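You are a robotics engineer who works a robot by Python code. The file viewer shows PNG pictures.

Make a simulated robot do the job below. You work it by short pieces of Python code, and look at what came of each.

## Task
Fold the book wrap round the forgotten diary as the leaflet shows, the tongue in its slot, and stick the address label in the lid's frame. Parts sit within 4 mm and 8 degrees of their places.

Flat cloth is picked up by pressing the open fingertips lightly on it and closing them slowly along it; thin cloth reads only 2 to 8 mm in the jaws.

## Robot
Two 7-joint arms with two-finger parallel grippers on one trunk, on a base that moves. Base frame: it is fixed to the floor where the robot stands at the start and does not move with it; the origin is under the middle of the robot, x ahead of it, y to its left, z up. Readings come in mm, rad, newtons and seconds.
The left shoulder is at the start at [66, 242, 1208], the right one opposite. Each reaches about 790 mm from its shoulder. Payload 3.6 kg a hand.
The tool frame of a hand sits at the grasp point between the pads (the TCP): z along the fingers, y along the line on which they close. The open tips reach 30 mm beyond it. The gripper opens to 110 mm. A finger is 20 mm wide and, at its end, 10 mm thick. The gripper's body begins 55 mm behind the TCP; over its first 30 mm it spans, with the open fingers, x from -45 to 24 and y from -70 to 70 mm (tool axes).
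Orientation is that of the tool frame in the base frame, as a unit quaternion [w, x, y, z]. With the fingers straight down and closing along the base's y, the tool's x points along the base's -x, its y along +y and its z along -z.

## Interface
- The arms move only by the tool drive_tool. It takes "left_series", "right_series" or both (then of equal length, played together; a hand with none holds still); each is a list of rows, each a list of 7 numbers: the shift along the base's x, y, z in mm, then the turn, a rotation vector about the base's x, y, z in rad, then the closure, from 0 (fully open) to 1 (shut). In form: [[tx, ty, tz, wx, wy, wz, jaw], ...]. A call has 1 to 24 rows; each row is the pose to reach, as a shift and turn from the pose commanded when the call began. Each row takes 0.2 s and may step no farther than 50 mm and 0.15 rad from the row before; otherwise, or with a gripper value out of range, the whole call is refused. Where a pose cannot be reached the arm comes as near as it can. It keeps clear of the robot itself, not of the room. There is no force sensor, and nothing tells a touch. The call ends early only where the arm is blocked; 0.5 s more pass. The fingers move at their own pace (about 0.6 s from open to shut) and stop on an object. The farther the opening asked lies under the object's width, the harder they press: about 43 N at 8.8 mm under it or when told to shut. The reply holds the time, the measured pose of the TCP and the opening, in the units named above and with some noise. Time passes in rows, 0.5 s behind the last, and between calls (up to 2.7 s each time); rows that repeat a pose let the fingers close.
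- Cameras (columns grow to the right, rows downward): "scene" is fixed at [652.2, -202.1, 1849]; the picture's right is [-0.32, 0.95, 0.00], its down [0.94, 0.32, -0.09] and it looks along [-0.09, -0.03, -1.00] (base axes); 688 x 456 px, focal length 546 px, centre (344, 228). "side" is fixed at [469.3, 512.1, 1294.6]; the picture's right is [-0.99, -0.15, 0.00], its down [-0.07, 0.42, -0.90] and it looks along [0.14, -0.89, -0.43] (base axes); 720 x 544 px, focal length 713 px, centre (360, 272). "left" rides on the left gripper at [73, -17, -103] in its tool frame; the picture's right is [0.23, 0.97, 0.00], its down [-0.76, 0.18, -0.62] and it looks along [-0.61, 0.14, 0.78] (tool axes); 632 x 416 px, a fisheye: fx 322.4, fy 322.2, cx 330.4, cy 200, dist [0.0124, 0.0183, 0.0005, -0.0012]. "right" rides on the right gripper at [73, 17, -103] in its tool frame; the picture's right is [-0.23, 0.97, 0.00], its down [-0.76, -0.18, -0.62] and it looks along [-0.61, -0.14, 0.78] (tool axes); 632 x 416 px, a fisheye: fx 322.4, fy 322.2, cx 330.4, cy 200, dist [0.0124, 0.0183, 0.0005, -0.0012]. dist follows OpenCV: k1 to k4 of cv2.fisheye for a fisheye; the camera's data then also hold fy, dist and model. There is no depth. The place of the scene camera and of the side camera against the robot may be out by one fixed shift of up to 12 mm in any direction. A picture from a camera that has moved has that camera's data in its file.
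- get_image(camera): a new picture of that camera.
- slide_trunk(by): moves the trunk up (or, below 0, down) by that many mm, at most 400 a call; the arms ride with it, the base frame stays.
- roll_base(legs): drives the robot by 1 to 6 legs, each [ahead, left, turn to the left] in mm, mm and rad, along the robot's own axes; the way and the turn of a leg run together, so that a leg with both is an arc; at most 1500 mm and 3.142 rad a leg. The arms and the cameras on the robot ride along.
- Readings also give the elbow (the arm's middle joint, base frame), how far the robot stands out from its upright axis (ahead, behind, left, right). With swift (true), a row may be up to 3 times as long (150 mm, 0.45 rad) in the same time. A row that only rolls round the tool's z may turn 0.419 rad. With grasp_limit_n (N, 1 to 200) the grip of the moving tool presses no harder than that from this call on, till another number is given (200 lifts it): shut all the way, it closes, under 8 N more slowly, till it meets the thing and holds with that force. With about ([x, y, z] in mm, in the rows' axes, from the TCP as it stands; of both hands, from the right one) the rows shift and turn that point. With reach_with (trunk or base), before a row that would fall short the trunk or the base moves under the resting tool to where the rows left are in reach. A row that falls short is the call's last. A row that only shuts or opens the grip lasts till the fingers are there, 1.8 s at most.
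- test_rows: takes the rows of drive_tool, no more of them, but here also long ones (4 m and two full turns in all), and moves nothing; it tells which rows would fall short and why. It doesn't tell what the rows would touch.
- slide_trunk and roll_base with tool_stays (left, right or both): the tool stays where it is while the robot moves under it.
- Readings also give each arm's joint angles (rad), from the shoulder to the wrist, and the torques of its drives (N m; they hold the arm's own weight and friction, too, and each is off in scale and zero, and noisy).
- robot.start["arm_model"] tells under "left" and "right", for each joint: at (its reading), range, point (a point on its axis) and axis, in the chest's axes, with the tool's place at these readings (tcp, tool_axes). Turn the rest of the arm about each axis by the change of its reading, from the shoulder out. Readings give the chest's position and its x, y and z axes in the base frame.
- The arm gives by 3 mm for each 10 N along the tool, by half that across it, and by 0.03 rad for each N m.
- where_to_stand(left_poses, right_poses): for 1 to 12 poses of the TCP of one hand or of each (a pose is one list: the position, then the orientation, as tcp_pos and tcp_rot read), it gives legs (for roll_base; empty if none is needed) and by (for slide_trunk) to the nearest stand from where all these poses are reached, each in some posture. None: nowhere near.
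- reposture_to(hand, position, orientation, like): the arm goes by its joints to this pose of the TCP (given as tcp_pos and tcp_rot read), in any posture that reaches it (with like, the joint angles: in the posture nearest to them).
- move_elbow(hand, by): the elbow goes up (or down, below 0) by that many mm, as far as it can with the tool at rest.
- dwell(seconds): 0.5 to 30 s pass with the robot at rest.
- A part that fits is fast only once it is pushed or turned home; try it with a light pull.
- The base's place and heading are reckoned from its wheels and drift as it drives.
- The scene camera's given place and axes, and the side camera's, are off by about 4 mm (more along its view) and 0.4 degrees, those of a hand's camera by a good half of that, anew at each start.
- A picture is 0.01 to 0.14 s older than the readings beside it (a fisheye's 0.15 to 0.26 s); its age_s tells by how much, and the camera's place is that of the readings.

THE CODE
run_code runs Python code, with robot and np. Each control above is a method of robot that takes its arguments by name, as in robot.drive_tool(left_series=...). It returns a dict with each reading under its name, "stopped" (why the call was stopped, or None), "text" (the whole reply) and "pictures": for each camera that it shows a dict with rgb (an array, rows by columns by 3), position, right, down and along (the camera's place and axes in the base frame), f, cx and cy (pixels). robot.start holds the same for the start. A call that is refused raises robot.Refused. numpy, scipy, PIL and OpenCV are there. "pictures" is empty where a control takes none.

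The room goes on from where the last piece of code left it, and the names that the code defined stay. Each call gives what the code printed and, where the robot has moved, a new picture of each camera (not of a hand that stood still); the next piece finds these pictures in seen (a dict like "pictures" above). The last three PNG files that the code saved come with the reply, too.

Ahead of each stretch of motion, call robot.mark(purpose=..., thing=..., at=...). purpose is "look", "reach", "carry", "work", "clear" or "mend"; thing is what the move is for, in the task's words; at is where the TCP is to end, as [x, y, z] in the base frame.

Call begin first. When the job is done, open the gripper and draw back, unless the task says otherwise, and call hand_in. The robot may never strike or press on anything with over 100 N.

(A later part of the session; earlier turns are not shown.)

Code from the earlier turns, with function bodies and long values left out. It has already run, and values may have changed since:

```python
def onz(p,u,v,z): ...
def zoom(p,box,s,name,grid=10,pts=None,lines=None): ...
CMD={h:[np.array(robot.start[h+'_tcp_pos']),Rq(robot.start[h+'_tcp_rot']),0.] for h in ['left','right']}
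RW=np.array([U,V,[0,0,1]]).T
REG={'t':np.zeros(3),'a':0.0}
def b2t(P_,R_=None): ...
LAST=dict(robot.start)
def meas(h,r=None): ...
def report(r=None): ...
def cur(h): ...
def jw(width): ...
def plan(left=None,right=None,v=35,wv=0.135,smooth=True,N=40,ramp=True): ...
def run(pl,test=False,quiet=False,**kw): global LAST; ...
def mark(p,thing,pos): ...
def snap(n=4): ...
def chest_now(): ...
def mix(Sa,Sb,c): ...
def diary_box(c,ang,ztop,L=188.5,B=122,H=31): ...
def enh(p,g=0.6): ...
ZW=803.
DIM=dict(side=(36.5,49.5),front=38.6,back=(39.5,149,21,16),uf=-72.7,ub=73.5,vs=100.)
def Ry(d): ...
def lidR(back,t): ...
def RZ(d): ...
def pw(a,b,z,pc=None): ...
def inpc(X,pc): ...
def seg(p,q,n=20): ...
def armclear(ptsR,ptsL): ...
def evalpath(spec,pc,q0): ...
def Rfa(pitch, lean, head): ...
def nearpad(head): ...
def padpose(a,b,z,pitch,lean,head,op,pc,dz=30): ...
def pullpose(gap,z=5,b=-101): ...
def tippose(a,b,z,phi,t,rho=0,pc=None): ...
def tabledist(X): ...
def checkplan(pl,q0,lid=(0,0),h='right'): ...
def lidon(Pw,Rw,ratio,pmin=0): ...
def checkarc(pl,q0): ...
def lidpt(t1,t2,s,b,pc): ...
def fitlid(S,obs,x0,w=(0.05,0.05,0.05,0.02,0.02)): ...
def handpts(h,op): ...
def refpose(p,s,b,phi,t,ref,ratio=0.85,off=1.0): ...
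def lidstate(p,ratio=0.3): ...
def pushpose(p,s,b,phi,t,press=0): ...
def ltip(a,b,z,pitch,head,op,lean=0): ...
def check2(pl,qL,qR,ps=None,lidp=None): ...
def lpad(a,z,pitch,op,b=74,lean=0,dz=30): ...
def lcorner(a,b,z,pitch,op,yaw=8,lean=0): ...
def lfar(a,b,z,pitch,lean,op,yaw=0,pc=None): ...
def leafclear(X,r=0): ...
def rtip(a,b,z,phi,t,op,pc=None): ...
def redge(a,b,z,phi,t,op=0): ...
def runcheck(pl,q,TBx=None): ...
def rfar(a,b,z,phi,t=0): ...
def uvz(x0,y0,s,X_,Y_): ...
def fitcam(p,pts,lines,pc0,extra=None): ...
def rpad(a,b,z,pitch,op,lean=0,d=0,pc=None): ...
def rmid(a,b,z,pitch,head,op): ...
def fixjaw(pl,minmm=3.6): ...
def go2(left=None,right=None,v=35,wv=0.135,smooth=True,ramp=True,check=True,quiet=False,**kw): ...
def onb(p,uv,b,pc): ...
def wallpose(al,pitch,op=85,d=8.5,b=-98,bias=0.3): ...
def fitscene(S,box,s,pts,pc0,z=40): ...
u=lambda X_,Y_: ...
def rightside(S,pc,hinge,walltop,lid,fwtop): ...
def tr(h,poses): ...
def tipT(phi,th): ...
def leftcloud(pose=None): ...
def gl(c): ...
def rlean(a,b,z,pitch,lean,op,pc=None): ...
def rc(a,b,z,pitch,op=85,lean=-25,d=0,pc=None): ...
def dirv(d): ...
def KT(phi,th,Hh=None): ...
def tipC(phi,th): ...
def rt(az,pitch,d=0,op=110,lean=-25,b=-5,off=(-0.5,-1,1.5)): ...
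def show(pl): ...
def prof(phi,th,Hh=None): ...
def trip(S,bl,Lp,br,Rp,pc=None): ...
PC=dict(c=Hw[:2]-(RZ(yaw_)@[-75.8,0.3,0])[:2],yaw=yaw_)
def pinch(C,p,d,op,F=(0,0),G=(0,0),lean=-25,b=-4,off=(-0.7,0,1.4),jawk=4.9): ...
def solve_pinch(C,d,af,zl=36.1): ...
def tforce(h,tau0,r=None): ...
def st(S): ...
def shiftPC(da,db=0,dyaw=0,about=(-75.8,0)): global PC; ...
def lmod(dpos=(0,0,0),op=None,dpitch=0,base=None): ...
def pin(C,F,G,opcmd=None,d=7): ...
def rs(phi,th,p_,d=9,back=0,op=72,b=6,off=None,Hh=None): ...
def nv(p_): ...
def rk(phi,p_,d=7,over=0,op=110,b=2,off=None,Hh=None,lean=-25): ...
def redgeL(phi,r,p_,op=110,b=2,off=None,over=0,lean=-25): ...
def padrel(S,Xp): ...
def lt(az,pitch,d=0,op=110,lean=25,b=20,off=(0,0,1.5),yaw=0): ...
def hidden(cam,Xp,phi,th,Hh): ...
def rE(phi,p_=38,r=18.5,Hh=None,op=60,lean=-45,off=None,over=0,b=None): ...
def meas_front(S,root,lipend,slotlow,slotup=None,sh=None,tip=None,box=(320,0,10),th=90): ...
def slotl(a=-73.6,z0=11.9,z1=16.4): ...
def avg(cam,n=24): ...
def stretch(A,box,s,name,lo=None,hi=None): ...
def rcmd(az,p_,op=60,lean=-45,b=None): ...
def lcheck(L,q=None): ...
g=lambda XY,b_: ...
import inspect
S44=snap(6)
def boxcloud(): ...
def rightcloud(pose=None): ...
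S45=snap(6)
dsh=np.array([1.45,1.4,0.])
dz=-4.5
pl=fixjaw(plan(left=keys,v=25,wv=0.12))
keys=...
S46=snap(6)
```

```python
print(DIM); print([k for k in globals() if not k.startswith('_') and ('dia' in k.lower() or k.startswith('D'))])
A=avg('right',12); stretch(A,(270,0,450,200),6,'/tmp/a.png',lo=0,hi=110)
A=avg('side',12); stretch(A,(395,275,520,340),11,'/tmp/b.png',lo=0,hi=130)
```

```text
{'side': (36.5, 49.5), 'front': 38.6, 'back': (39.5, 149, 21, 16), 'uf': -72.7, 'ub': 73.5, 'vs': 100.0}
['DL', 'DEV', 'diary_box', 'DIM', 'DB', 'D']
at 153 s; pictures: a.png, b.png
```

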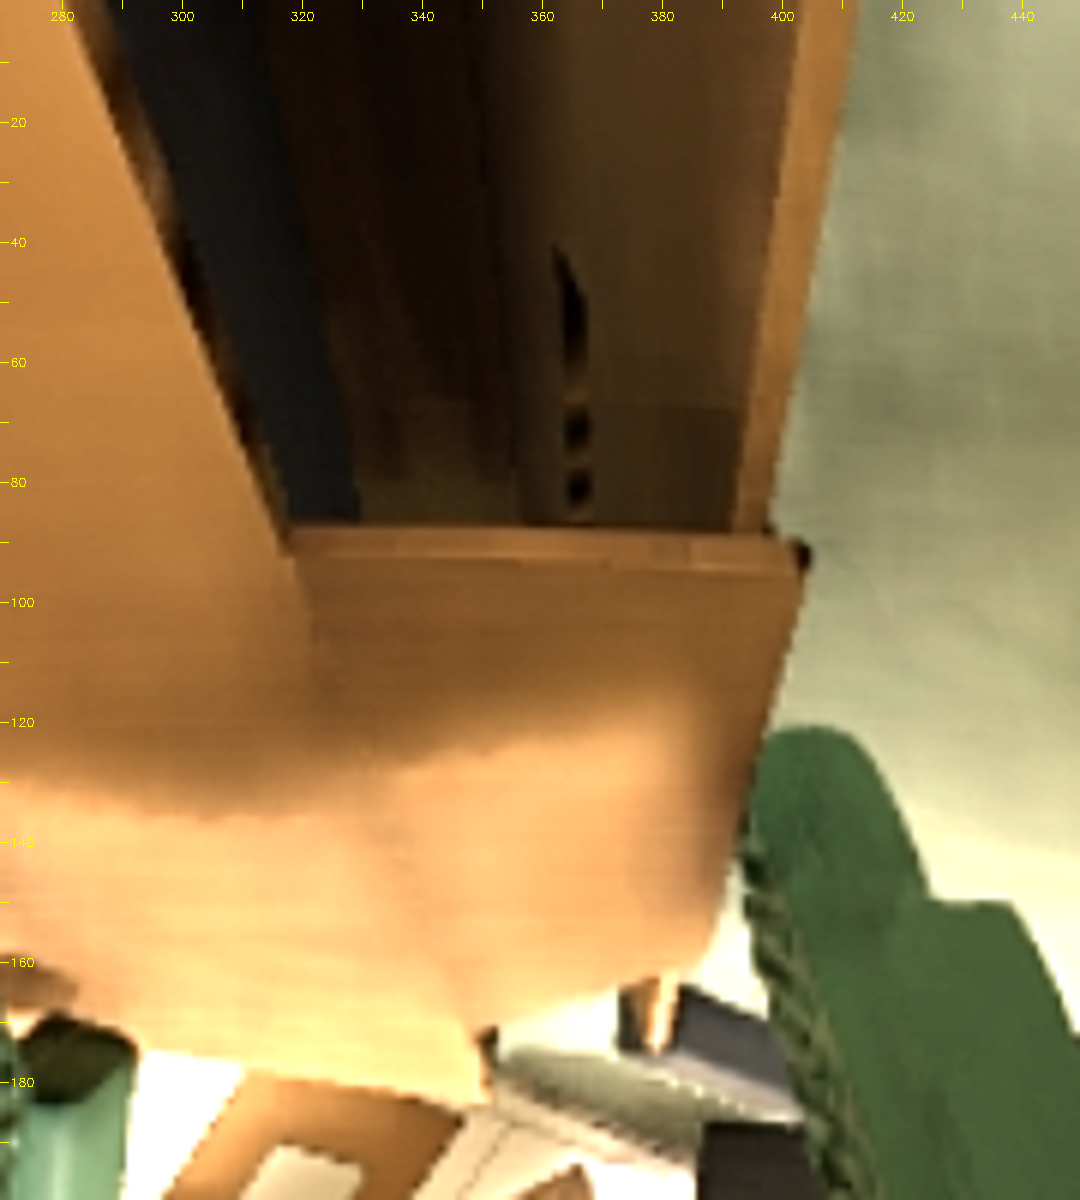

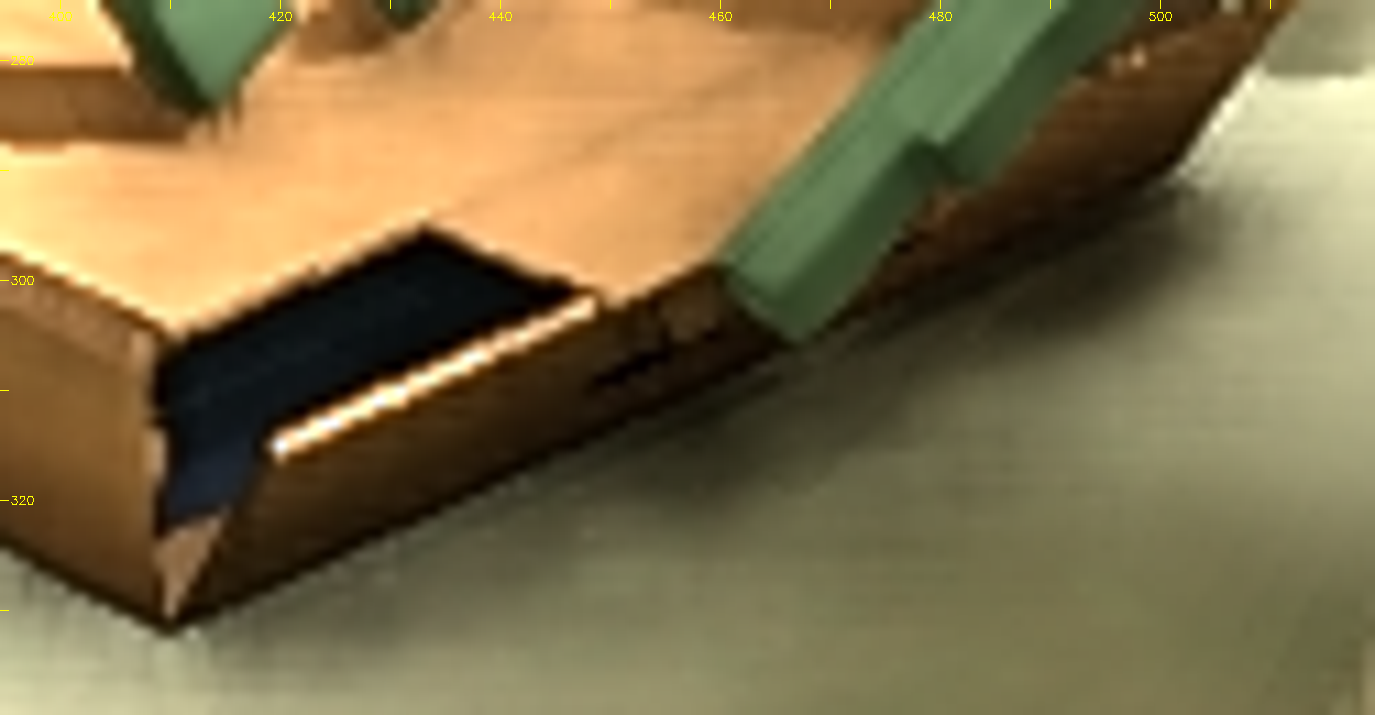

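```python
p=S46['right']
for nm,uv in [('diary foot',(322.5,40)),('diary foot2',(329,80)),('hinge',(351.5,40)),('hinge2',(356,75))]:
    print(nm,inpc(onz(p,*uv,ZW+0.0),PC)[0].round(1),inpc(onz(p,*uv,ZW-3.0),PC)[0].round(1))
g=lambda uv,b_:onb(p,uv,b_,PC).round(1)
print('root top',g((318,92),-55),'root under',g((316.5,87),-55),'end top',g((402.5,95.5),-42),'end under',g((400,89),-42))
print('wall top outer @-42',g((398.5,86),-44),'inner',g((392.5,86),-44))
print('slot end',g((362,41),-33.3))
print('cam',inpc(p['position'],PC))
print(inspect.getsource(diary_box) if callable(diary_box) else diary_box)
```

```text
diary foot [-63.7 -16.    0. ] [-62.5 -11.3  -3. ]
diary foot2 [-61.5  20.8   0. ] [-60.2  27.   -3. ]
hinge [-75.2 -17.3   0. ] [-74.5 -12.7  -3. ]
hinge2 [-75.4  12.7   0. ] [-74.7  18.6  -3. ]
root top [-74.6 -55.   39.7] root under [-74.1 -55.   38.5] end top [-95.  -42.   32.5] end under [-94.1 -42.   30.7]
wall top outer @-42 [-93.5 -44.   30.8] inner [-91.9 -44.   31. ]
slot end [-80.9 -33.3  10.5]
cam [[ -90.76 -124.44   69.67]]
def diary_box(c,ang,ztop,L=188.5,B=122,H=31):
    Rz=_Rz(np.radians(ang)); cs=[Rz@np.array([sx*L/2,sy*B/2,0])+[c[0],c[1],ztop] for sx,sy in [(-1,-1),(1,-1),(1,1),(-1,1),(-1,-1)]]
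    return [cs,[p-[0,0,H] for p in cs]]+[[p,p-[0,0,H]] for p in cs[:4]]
at 153 s; pictures: none, as the robot has not moved
```

```python
def cmdcorner(h='right',s=1):
    P_,R_=cur(h); op=110*(1-CMD[h][2]); return inpc(P_+R_@[10 if h=='right' else -10,s*op/2,30],PC)[0]
def truecorner(S,h='right',s=1):
    P_,R_=S[h]['hp']; return inpc(P_+R_@[10 if h=='right' else -10,s*S[h]['wd']/2,30],PC)[0]
print('cmd',cmdcorner(),'true',truecorner(S46),truecorner(S45),truecorner(S44))
OE=tuple((truecorner(S46)+truecorner(S44))/2-cmdcorner()); print(OE)
K0=np.array([-94.6,31.6])
L1k=lmod((-3.5,0,-3.0))
Pm,Rm=b2t(*meas('left')); Pc,Rc=cur('left')
TL=leftcloud((L1k[0]+Pm-Pc,Rm,0)); ch=chest_now()
for bb in [35,42]:
    rk_=[rt(K0-(0.95+gap)*nv(p_),p_,d_-0.7,op=op_,lean=ln,b=b_,off=OE) for p_,d_,op_,ln,b_,gap in [(20,11,72,-43,17,1),(28,15,100,-32,bb,1),(36,15.5,100,-31,bb,0),(48,18.5,100,-30,bb,0),(57,21.5,100,-30,bb,0),(63,25.5,100,-30,bb,0)]]
    pl=fixjaw(plan(right=rk_,v=15,wv=0.09))
    q=runcheck(pl,np.array(LAST['right_joint angles'])); show(dict(right=rk_))
```

```text
cmd [-93.73  14.91  23.72] true [-93.31  14.28  21.64] [-92.27  15.83  21.76] [-92.69  14.78  21.52]
(np.float64(0.7255499597037129), np.float64(-0.385210867920609), np.float64(-2.1334074183760094))
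op 67 [-65.  23.  40.] f-box 6.4 b-box 36 table 21 53 L 14 0.0 [ 1.31  0.75 -1.77  1.79  1.43 -0.45 -0.54] [-451. -252. 1108.] [-245.  -83.  993.]
op 79 [-59.  28.  42.] f-box 12.5 b-box 38 table 19 61 L 16 0.0 [ 1.26  0.73 -1.69  1.83  1.2  -0.56 -0.3 ] [-450. -248. 1098.] [-246.  -67. 1001.]
op 89 [-53.  37.  45.] f-box 16.8 b-box 42 table 18 66 L 19 0.0 [ 1.23  0.69 -1.64  1.85  1.05 -0.7  -0.13] [-442. -239. 1090.] [-243.  -46. 1008.]
op 100 [-49.  44.  47.] f-box 16.8 b-box 50 table 16 68 L 24 0.0 [ 1.22  0.65 -1.61  1.87  0.95 -0.83 -0.  ] [-434. -231. 1084.] [-242.  -26. 1015.]
op 100 [-48.  44.  51.] f-box 14.5 b-box 54 table 16 66 L 23 0.0 [ 1.17  0.65 -1.58  1.91  0.82 -0.88  0.07] [-440. -229. 1074.] [-253.  -17. 1013.]
op 100 [-50.  44.  55.] f-box 13.1 b-box 56 table 16 62 L 21 0.0 [ 1.12  0.66 -1.56  1.95  0.68 -0.92  0.12] [-448. -228. 1064.] [-266.  -10. 1009.]
op 100 [-51.  44.  58.] f-box 11.3 b-box 58 table 15 58 L 19 0.0 [ 1.07  0.66 -1.53  1.98  0.54 -0.96  0.16] [-456. -226. 1053.] [-279.   -3. 1002.]
op 100 [-52.  44.  60.] f-box 9.5 b-box 59 table 15 53 L 18 0.0 [ 1.01  0.66 -1.52  2.01  0.41 -0.98  0.2 ] [-464. -224. 1042.] [-290.    3.  995.]
op 100 [-54.  44.  63.] f-box 7.5 b-box 60 table 14 48 L 19 0.0 [ 0.96  0.67 -1.5   2.02  0.27 -1.    0.22] [-472. -221. 1032.] [-301.    8.  986.]
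op 100 [-55.  44.  65.] f-box 5.1 b-box 60 table 14 43 L 21 0.0 [ 0.91  0.67 -1.49  2.03  0.13 -1.    0.25] [-480. -218. 1023.] [-311.   12.  975.]
op 100 [-55.  44.  67.] f-box 1.8 b-box 58 table 14 38 L 22 0.0 [ 0.87  0.66 -1.49  2.02 -0.02 -0.99  0.27] [-488. -214. 1014.] [-319.   15.  964.]
op 100 [-55.  44.  68.] f-box 0.7 b-box 57 table 14 35 L 21 0.0 [ 0.84  0.66 -1.49  2.01 -0.09 -0.98  0.29] [-491. -212. 1010.] [-322.   17.  958.]
op 72 corner [-93.4  17.4  22.7] pitch 20.0 D 22.5 far [-25.7  17.4  47.4] low 19.5 body 55 L 15
op 100 corner [-90.   35.4  19.6] pitch 28.0 D 21.7 far [-1.7 35.4 66.5] low 15.1 body 68 L 24
op 100 corner [-87.   35.4  20.6] pitch 36.0 D 19.4 far [-6.1 35.4 79.4] low 15.1 body 63 L 21
op 100 corner [-82.2  35.4  20.6] pitch 48.0 D 16.9 far [-15.3  35.4  95. ] low 13.6 body 51 L 18
op 100 corner [-77.8  35.4  21.2] pitch 57.0 D 14.6 far [-23.3  35.4 105.1] low 13.3 body 42 L 21
op 100 corner [-73.   35.4  21.3] pitch 63.0 D 12.8 far [-27.6  35.4 110.4] low 12.8 body 35 L 21
op 68 [-65.  23.  40.] f-box 6.4 b-box 36 table 21 53 L 14 0.0 [ 1.31  0.75 -1.77  1.79  1.43 -0.45 -0.54] [-451. -252. 1108.] [-245.  -83.  993.]
op 79 [-58.  29.  42.] f-box 12.6 b-box 38 table 19 61 L 15 0.0 [ 1.26  0.73 -1.69  1.83  1.19 -0.57 -0.3 ] [-450. -247. 1097.] [-245.  -66. 1001.]
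op 88 [-53.  41.  45.] f-box 16.9 b-box 41 table 18 65 L 17 0.0 [ 1.23  0.68 -1.64  1.84  1.06 -0.69 -0.13] [-441. -237. 1089.] [-241.  -44. 1008.]
op 100 [-49.  50.  47.] f-box 17.1 b-box 49 table 16 68 L 21 0.0 [ 1.22  0.63 -1.61  1.86  0.96 -0.83  0.  ] [-431. -228. 1082.] [-240.  -21. 1014.]
op 100 [-48.  51.  51.] f-box 14.6 b-box 53 table 16 66 L 20 0.0 [ 1.18  0.63 -1.58  1.9   0.83 -0.89  0.08] [-434. -225. 1074.] [-250.  -11. 1013.]
op 100 [-50.  51.  54.] f-box 13.2 b-box 56 table 16 63 L 17 0.0 [ 1.13  0.64 -1.56  1.94  0.69 -0.94  0.13] [-442. -224. 1063.] [-263.   -4. 1009.]
op 100 [-51.  51.  57.] f-box 11.3 b-box 58 table 15 58 L 15 0.0 [ 1.07  0.64 -1.54  1.97  0.55 -0.97  0.17] [-450. -222. 1052.] [-275.    3. 1003.]
op 100 [-52.  51.  60.] f-box 9.6 b-box 59 table 15 53 L 13 0.0 [ 1.02  0.64 -1.52  2.    0.42 -1.    0.21] [-458. -220. 1041.] [-287.    9.  995.]
op 100 [-53.  51.  63.] f-box 7.6 b-box 60 table 15 48 L 13 0.0 [ 0.97  0.64 -1.51  2.01  0.28 -1.01  0.23] [-467. -217. 1031.] [-298.   14.  986.]
op 100 [-55.  51.  65.] f-box 5.1 b-box 60 table 14 43 L 15 0.0 [ 0.92  0.64 -1.5   2.02  0.14 -1.01  0.26] [-475. -214. 1022.] [-308.   18.  976.]
op 100 [-55.  51.  67.] f-box 1.7 b-box 58 table 14 38 L 16 0.0 [ 0.87  0.64 -1.5   2.01 -0.01 -1.01  0.28] [-482. -210. 1013.] [-317.   22.  964.]
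op 100 [-55.  51.  68.] f-box 0.6 b-box 57 table 14 35 L 15 0.0 [ 0.85  0.64 -1.5   2.01 -0.08 -1.    0.3 ] [-486. -208. 1009.] [-320.   23.  958.]
op 72 corner [-93.4  17.4  22.7] pitch 20.0 D 22.5 far [-25.7  17.4  47.4] low 19.5 body 55 L 15
op 100 corner [-90.   42.4  19.6] pitch 28.0 D 21.7 far [-1.7 42.4 66.5] low 15.1 body 68 L 21
op 100 corner [-87.   42.4  20.6] pitch 36.0 D 19.4 far [-6.1 42.4 79.4] low 15.1 body 63 L 17
op 100 corner [-82.2  42.4  20.6] pitch 48.0 D 16.9 far [-15.3  42.4  95. ] low 13.6 body 51 L 13
op 100 corner [-77.8  42.4  21.2] pitch 57.0 D 14.6 far [-23.3  42.4 105.1] low 13.3 body 42 L 15
op 100 corner [-73.   42.4  21.3] pitch 63.0 D 12.8 far [-27.6  42.4 110.4] low 12.8 body 35 L 15
at 153 s; pictures: none, as the robot has not moved
```

```python
bb=38
rk_=[rt(K0-(0.95+gap)*nv(p_),p_,d_-0.7,op=op_,lean=ln,b=b_,off=OE) for p_,d_,op_,ln,b_,gap in [(20,11,72,-43,17,1.3),(28,15,100,-32,bb,1.3),(36,16,100,-31,bb,0.3),(48,19,100,-30,bb,0),(57,22,100,-30,bb,0),(63,26,100,-30,bb,0)]]
mark('mend','book wrap: front wall',rk_[-1][0])
tauL0=np.array(LAST['left_joint torques']); tauR0=np.array(LAST['right_joint torques'])
go2(left=[L1k]*len(rk_),right=rk_,v=[4,15,10,6,5,4],wv=0.09)
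S47=snap(6); st(S47)
zoom(enh(S47['left']),(0,0,632,416),2,'/tmp/a.png',lines=[[pw(75.4,100,38.5),pw(75.4,-100,38.5),pw(-74.5,-100,38.5),pw(-74.5,100,38.5),pw(75.4,100,38.5)]])
zoom(enh(S47['right']),(0,0,632,416),2,'/tmp/b.png')
zoom(S47['side'],(300,180,560,350),5,'/tmp/c.png')
```

```text
test 13 rows: every row is in reach
NOTE ["left joints allow a turn about the tool's z of: [1.571, -4.538]", "right joints allow a turn about the tool's z of: [3.84, -4.363]"]
t 156.2 stopped None base [139.0, -77.9, -0.65] chest [176.1, -104.4, 1209.5] out [647.0, 305.0, 318.0, 471.0]
left tcp [-43.27  45.11 868.2 ] meas-cmd [-1.61  2.77  5.81] rot(mrad) [-10.15 -24.07   7.35] w 110.2 elbow [-151.  357. 1090.]
    q [1.292, 0.101, -1.358, 0.812, -1.876, 1.403, -1.405] tau [15.49, -2.85, 4.99, 3.34, 0.66, 0.5, -0.16]
right tcp [-150.53   50.8   880.7 ] meas-cmd [-1.31 -0.76 -2.  ] rot(mrad) [ 8.41 11.    0.94] w 100.1 elbow [-485. -214. 1018.]
    q [0.881, 0.658, -1.529, 2.014, -0.084, -0.997, 0.332] tau [17.03, 1.47, 11.18, 1.98, -2.05, -0.73, -0.05]
R near [-73.7  37.2  19.6] far [-27.2  37.  108.3] pitch 62.3 op 100.1
L far [75.5 60.4 28.2] near [-34.1  59.7  39.8]
at 156 s; pictures: scene, right, side, a.png, b.png, c.png
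```

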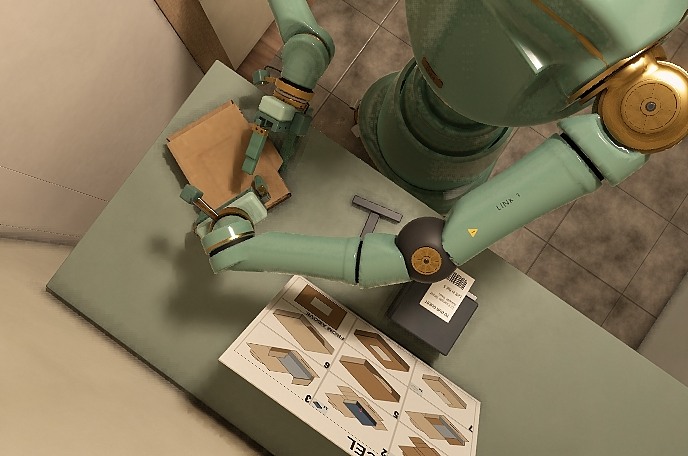

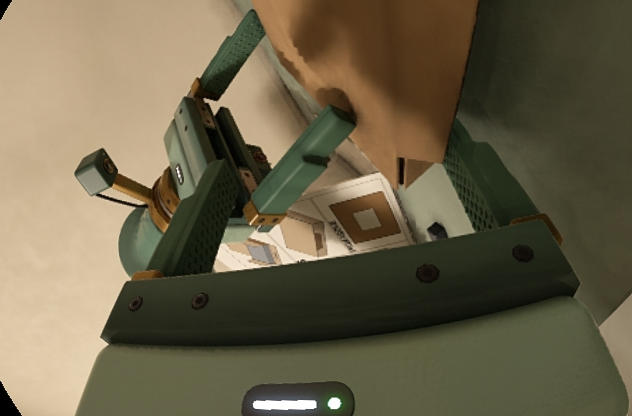

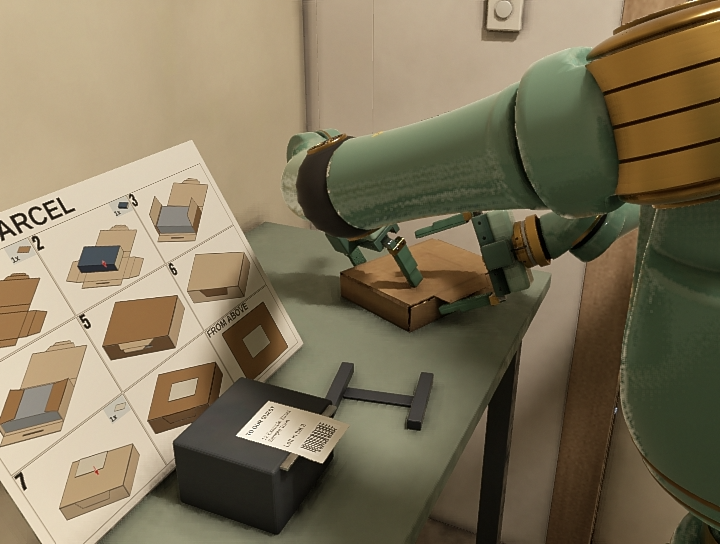

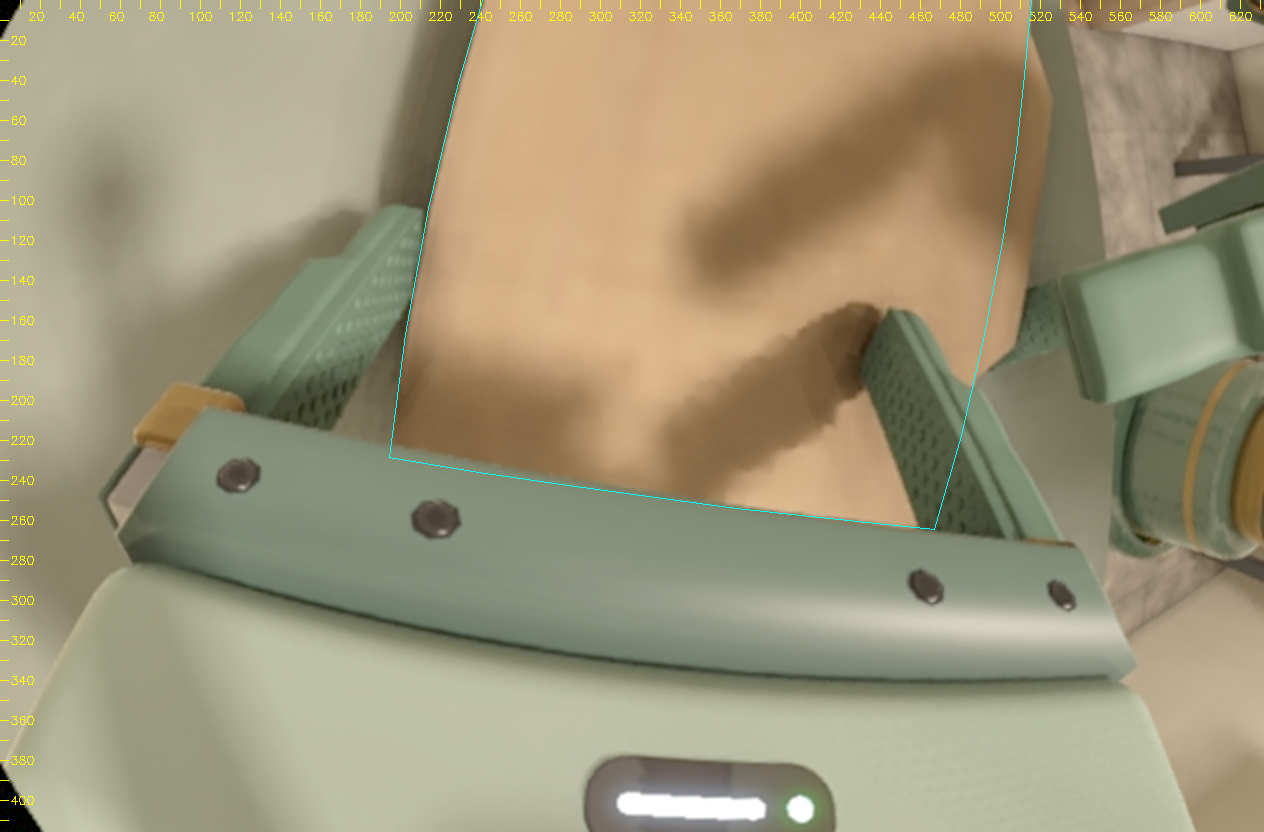

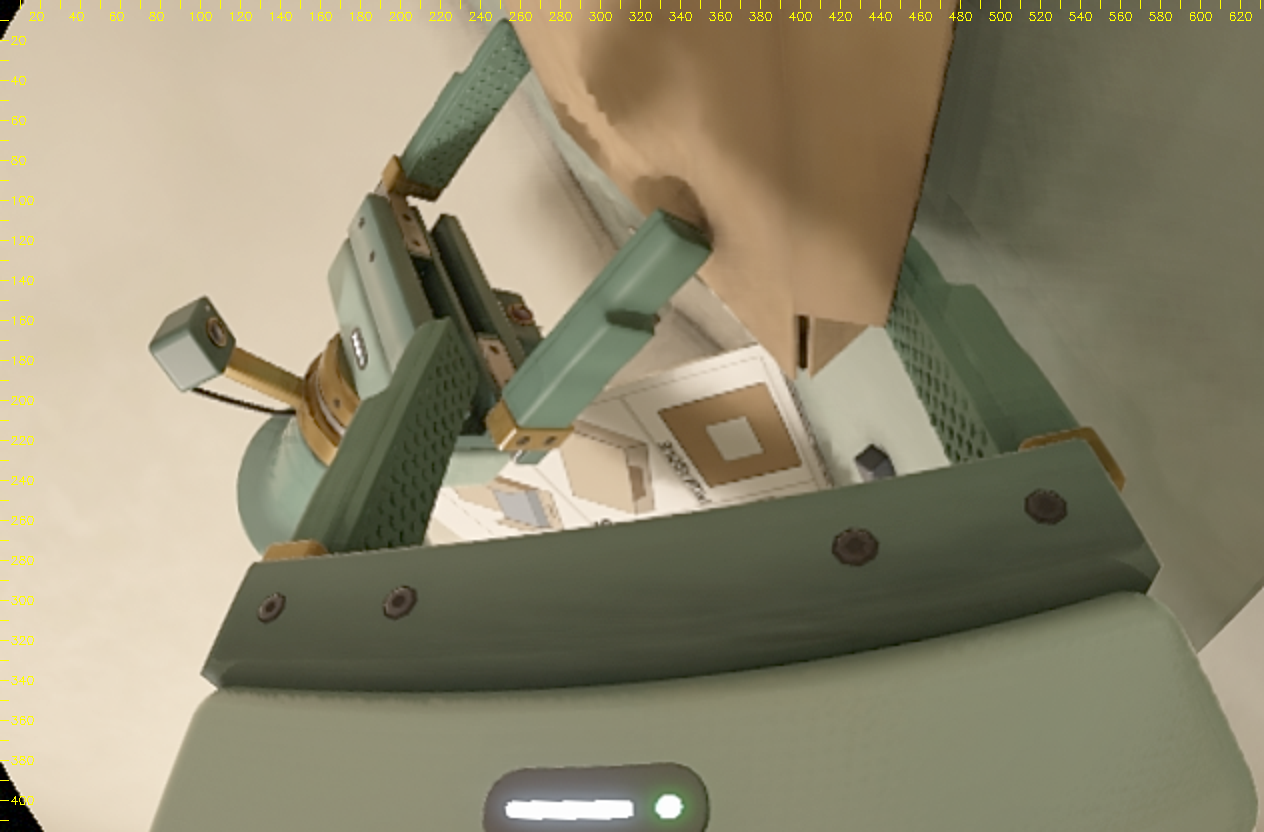

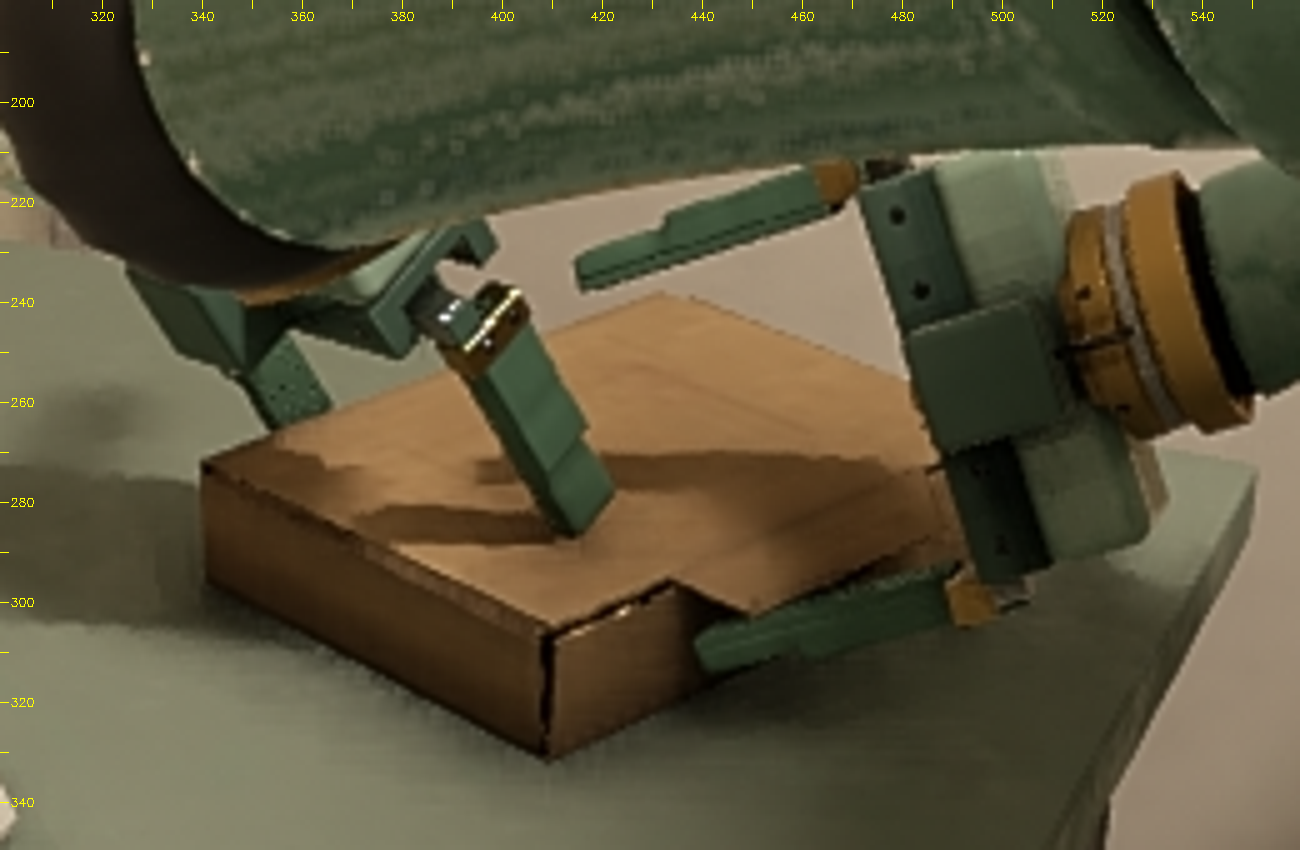

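```python
A=avg('right',12); stretch(A,(370,130,470,200),12,'/tmp/a.png')
A=avg('side',12); stretch(A,(395,275,475,340),15,'/tmp/b.png',lo=0,hi=170)
A=avg('scene',16); stretch(A,(150,80,310,220),7,'/tmp/c.png')
print(tforce('left',tauL0).round(1))
```

```text
[2.9 0.4 1.5]
at 156 s; pictures: a.png, b.png, c.png
```

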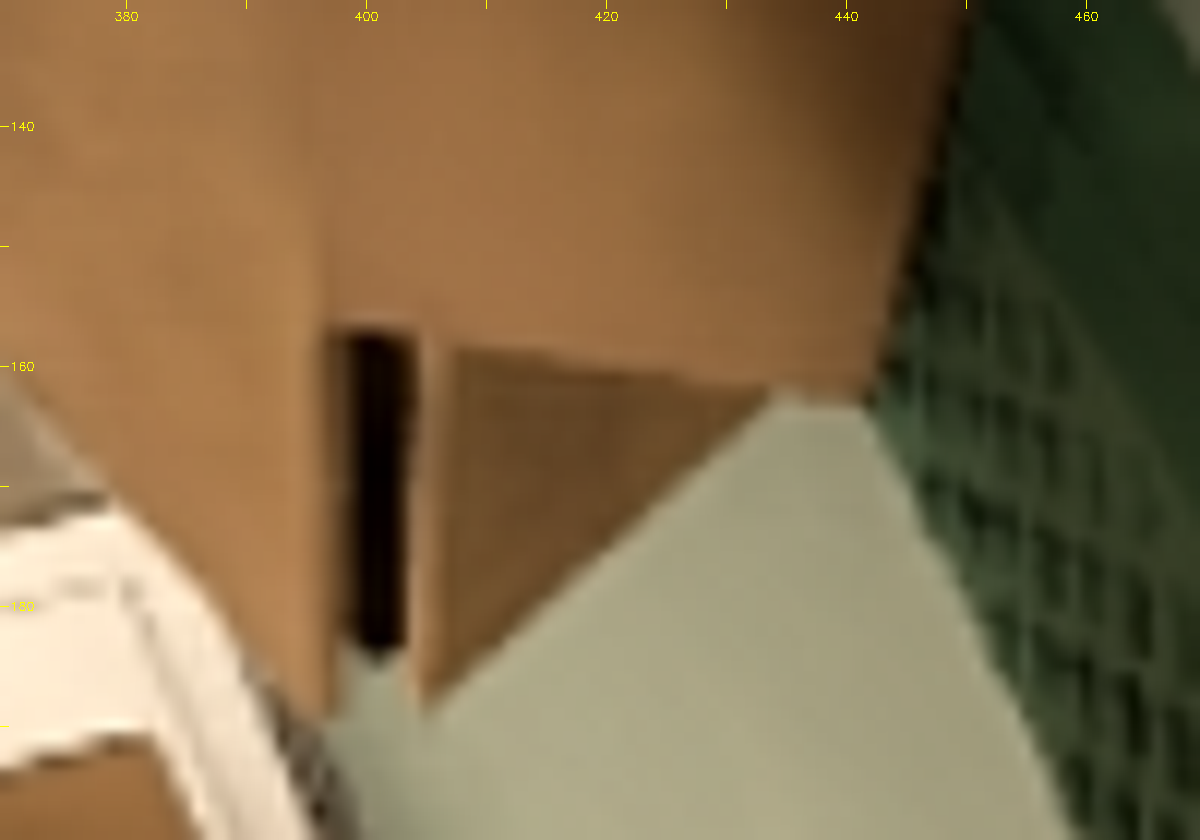

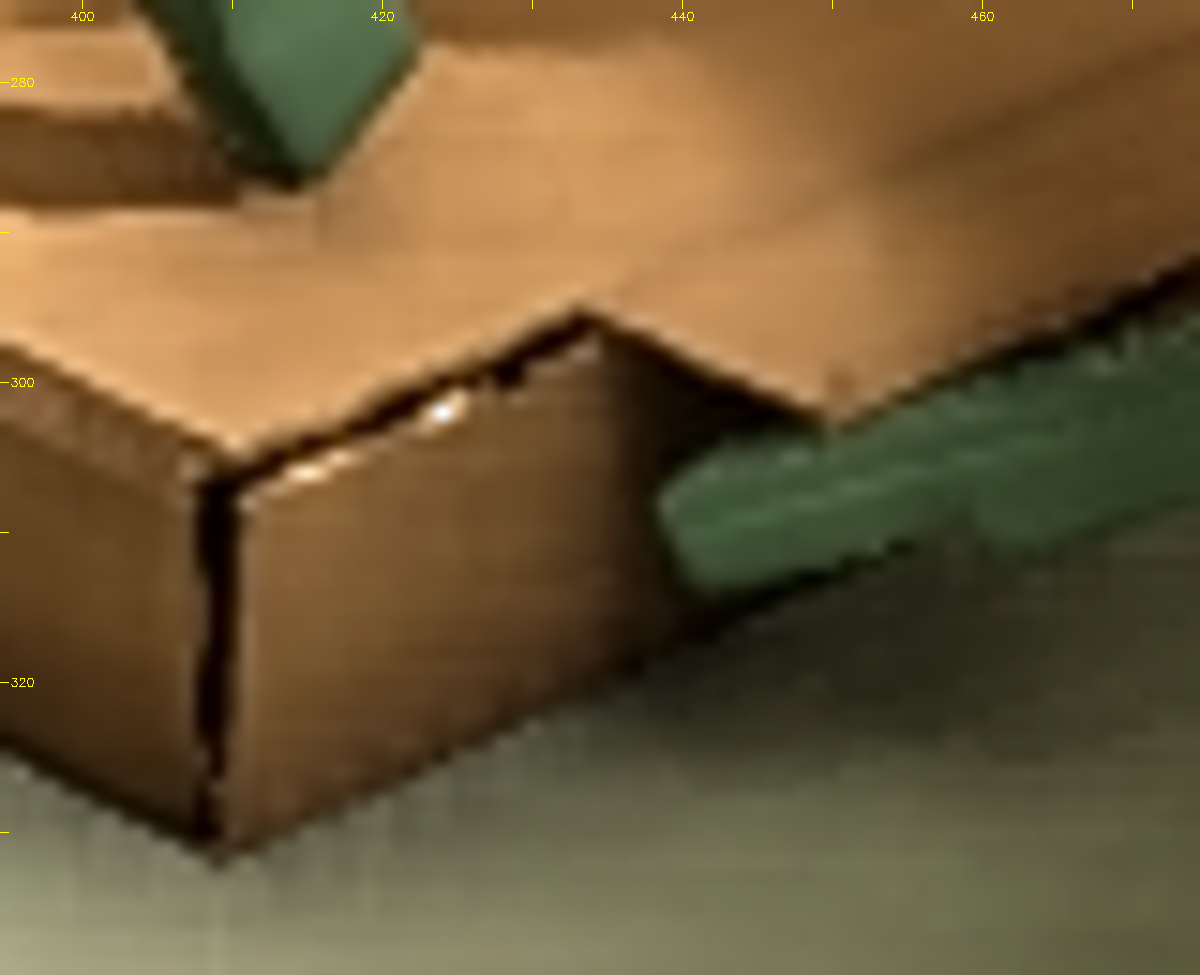

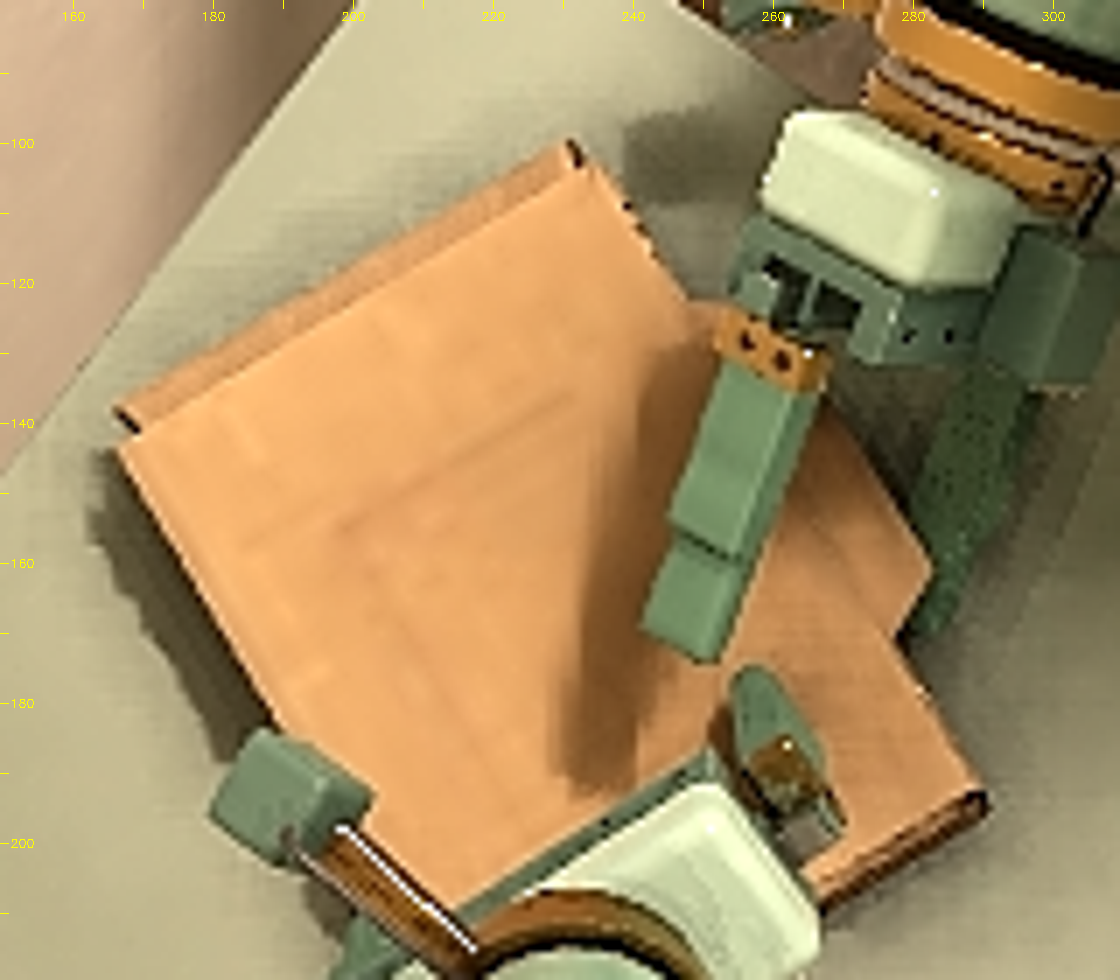

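```python
def rmod(dpos=(0,0,0),op=None,dpitch=0,base=None,s=1):
    P_,R_,j=base or (*cur('right'),CMD['right'][2]); o0=110*(1-j); o1=o0 if op is None else op
    f_=P_+R_@[10,s*o0/2,30]+RZ(PC['yaw'])@np.array(dpos,float); R2=RZ(PC['yaw'])@Ry(-dpitch)@RZ(-PC['yaw'])@R_
    return (f_-R2@[10,s*o1/2,30],R2,jw(o1))
Lh=lmod(); Lp=lmod((0,-1.3,-10)); r1=rmod((4.5,0,-0.3),dpitch=4); r2=rmod((5,0,-0.8),dpitch=5)
show(dict(right=[r1,r2]))
mark('work','book wrap: front wall under the lid',r2[0])
go2(left=[Lh,Lp],right=[r1,r2],v=[3.5,4],wv=0.05,ramp=False)
S48=snap(6); st(S48); print(tforce('left',tauL0).round(1))
A=avg('right',12); stretch(A,(370,120,470,190),12,'/tmp/a.png')
A=avg('side',12); stretch(A,(395,275,475,340),15,'/tmp/b.png',lo=0,hi=170)
A=avg('scene',16); stretch(A,(150,80,310,220),7,'/tmp/c.png')
```

```text
op 100 corner [-68.1  38.4  20.8] pitch 67.0 D 11.9 far [-29.   38.4 112.8] low 12.0 body 29 L 18
op 100 corner [-67.6  38.4  20.3] pitch 68.0 D 12.4 far [-30.1  38.4 113. ] low 11.5 body 28 L 18
test 4 rows: every row is in reach
NOTE ["left joints allow a turn about the tool's z of: [1.571, -4.538]", "right joints allow a turn about the tool's z of: [4.014, -4.363]"]
t 157.3 stopped None base [139.0, -77.9, -0.65] chest [173.9, -102.8, 1210.2] out [648.0, 305.0, 313.0, 469.0]
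left tcp [-42.2   45.01 865.1 ] meas-cmd [-0.05  3.87 12.71] rot(mrad) [-12.42 -23.19   3.8 ] w 110.2 elbow [-157.  354. 1089.]
    q [1.288, 0.086, -1.356, 0.77, -1.866, 1.403, -1.436] tau [7.35, -3.32, 0.0, 2.77, 0.08, 0.77, -0.09]
right tcp [-153.27   52.28  880.9 ] meas-cmd [-3.97  0.69 -0.35] rot(mrad) [ 6.18 11.36  6.06] w 100.0 elbow [-491. -212. 1012.]
    q [0.85, 0.653, -1.539, 1.99, -0.236, -0.99, 0.377] tau [18.06, 2.02, 11.78, 2.1, -1.93, -1.16, -0.19]
R near [-71.6  37.6  19.4] far [-32.9  37.7 111.6] pitch 67.2 op 100.0
L far [75.6 59.8 24.9] near [-33.9  59.7  36.5]
[ 6.8  2.1 15.6]
at 157 s; pictures: scene, right, side, a.png, b.png, c.png
```

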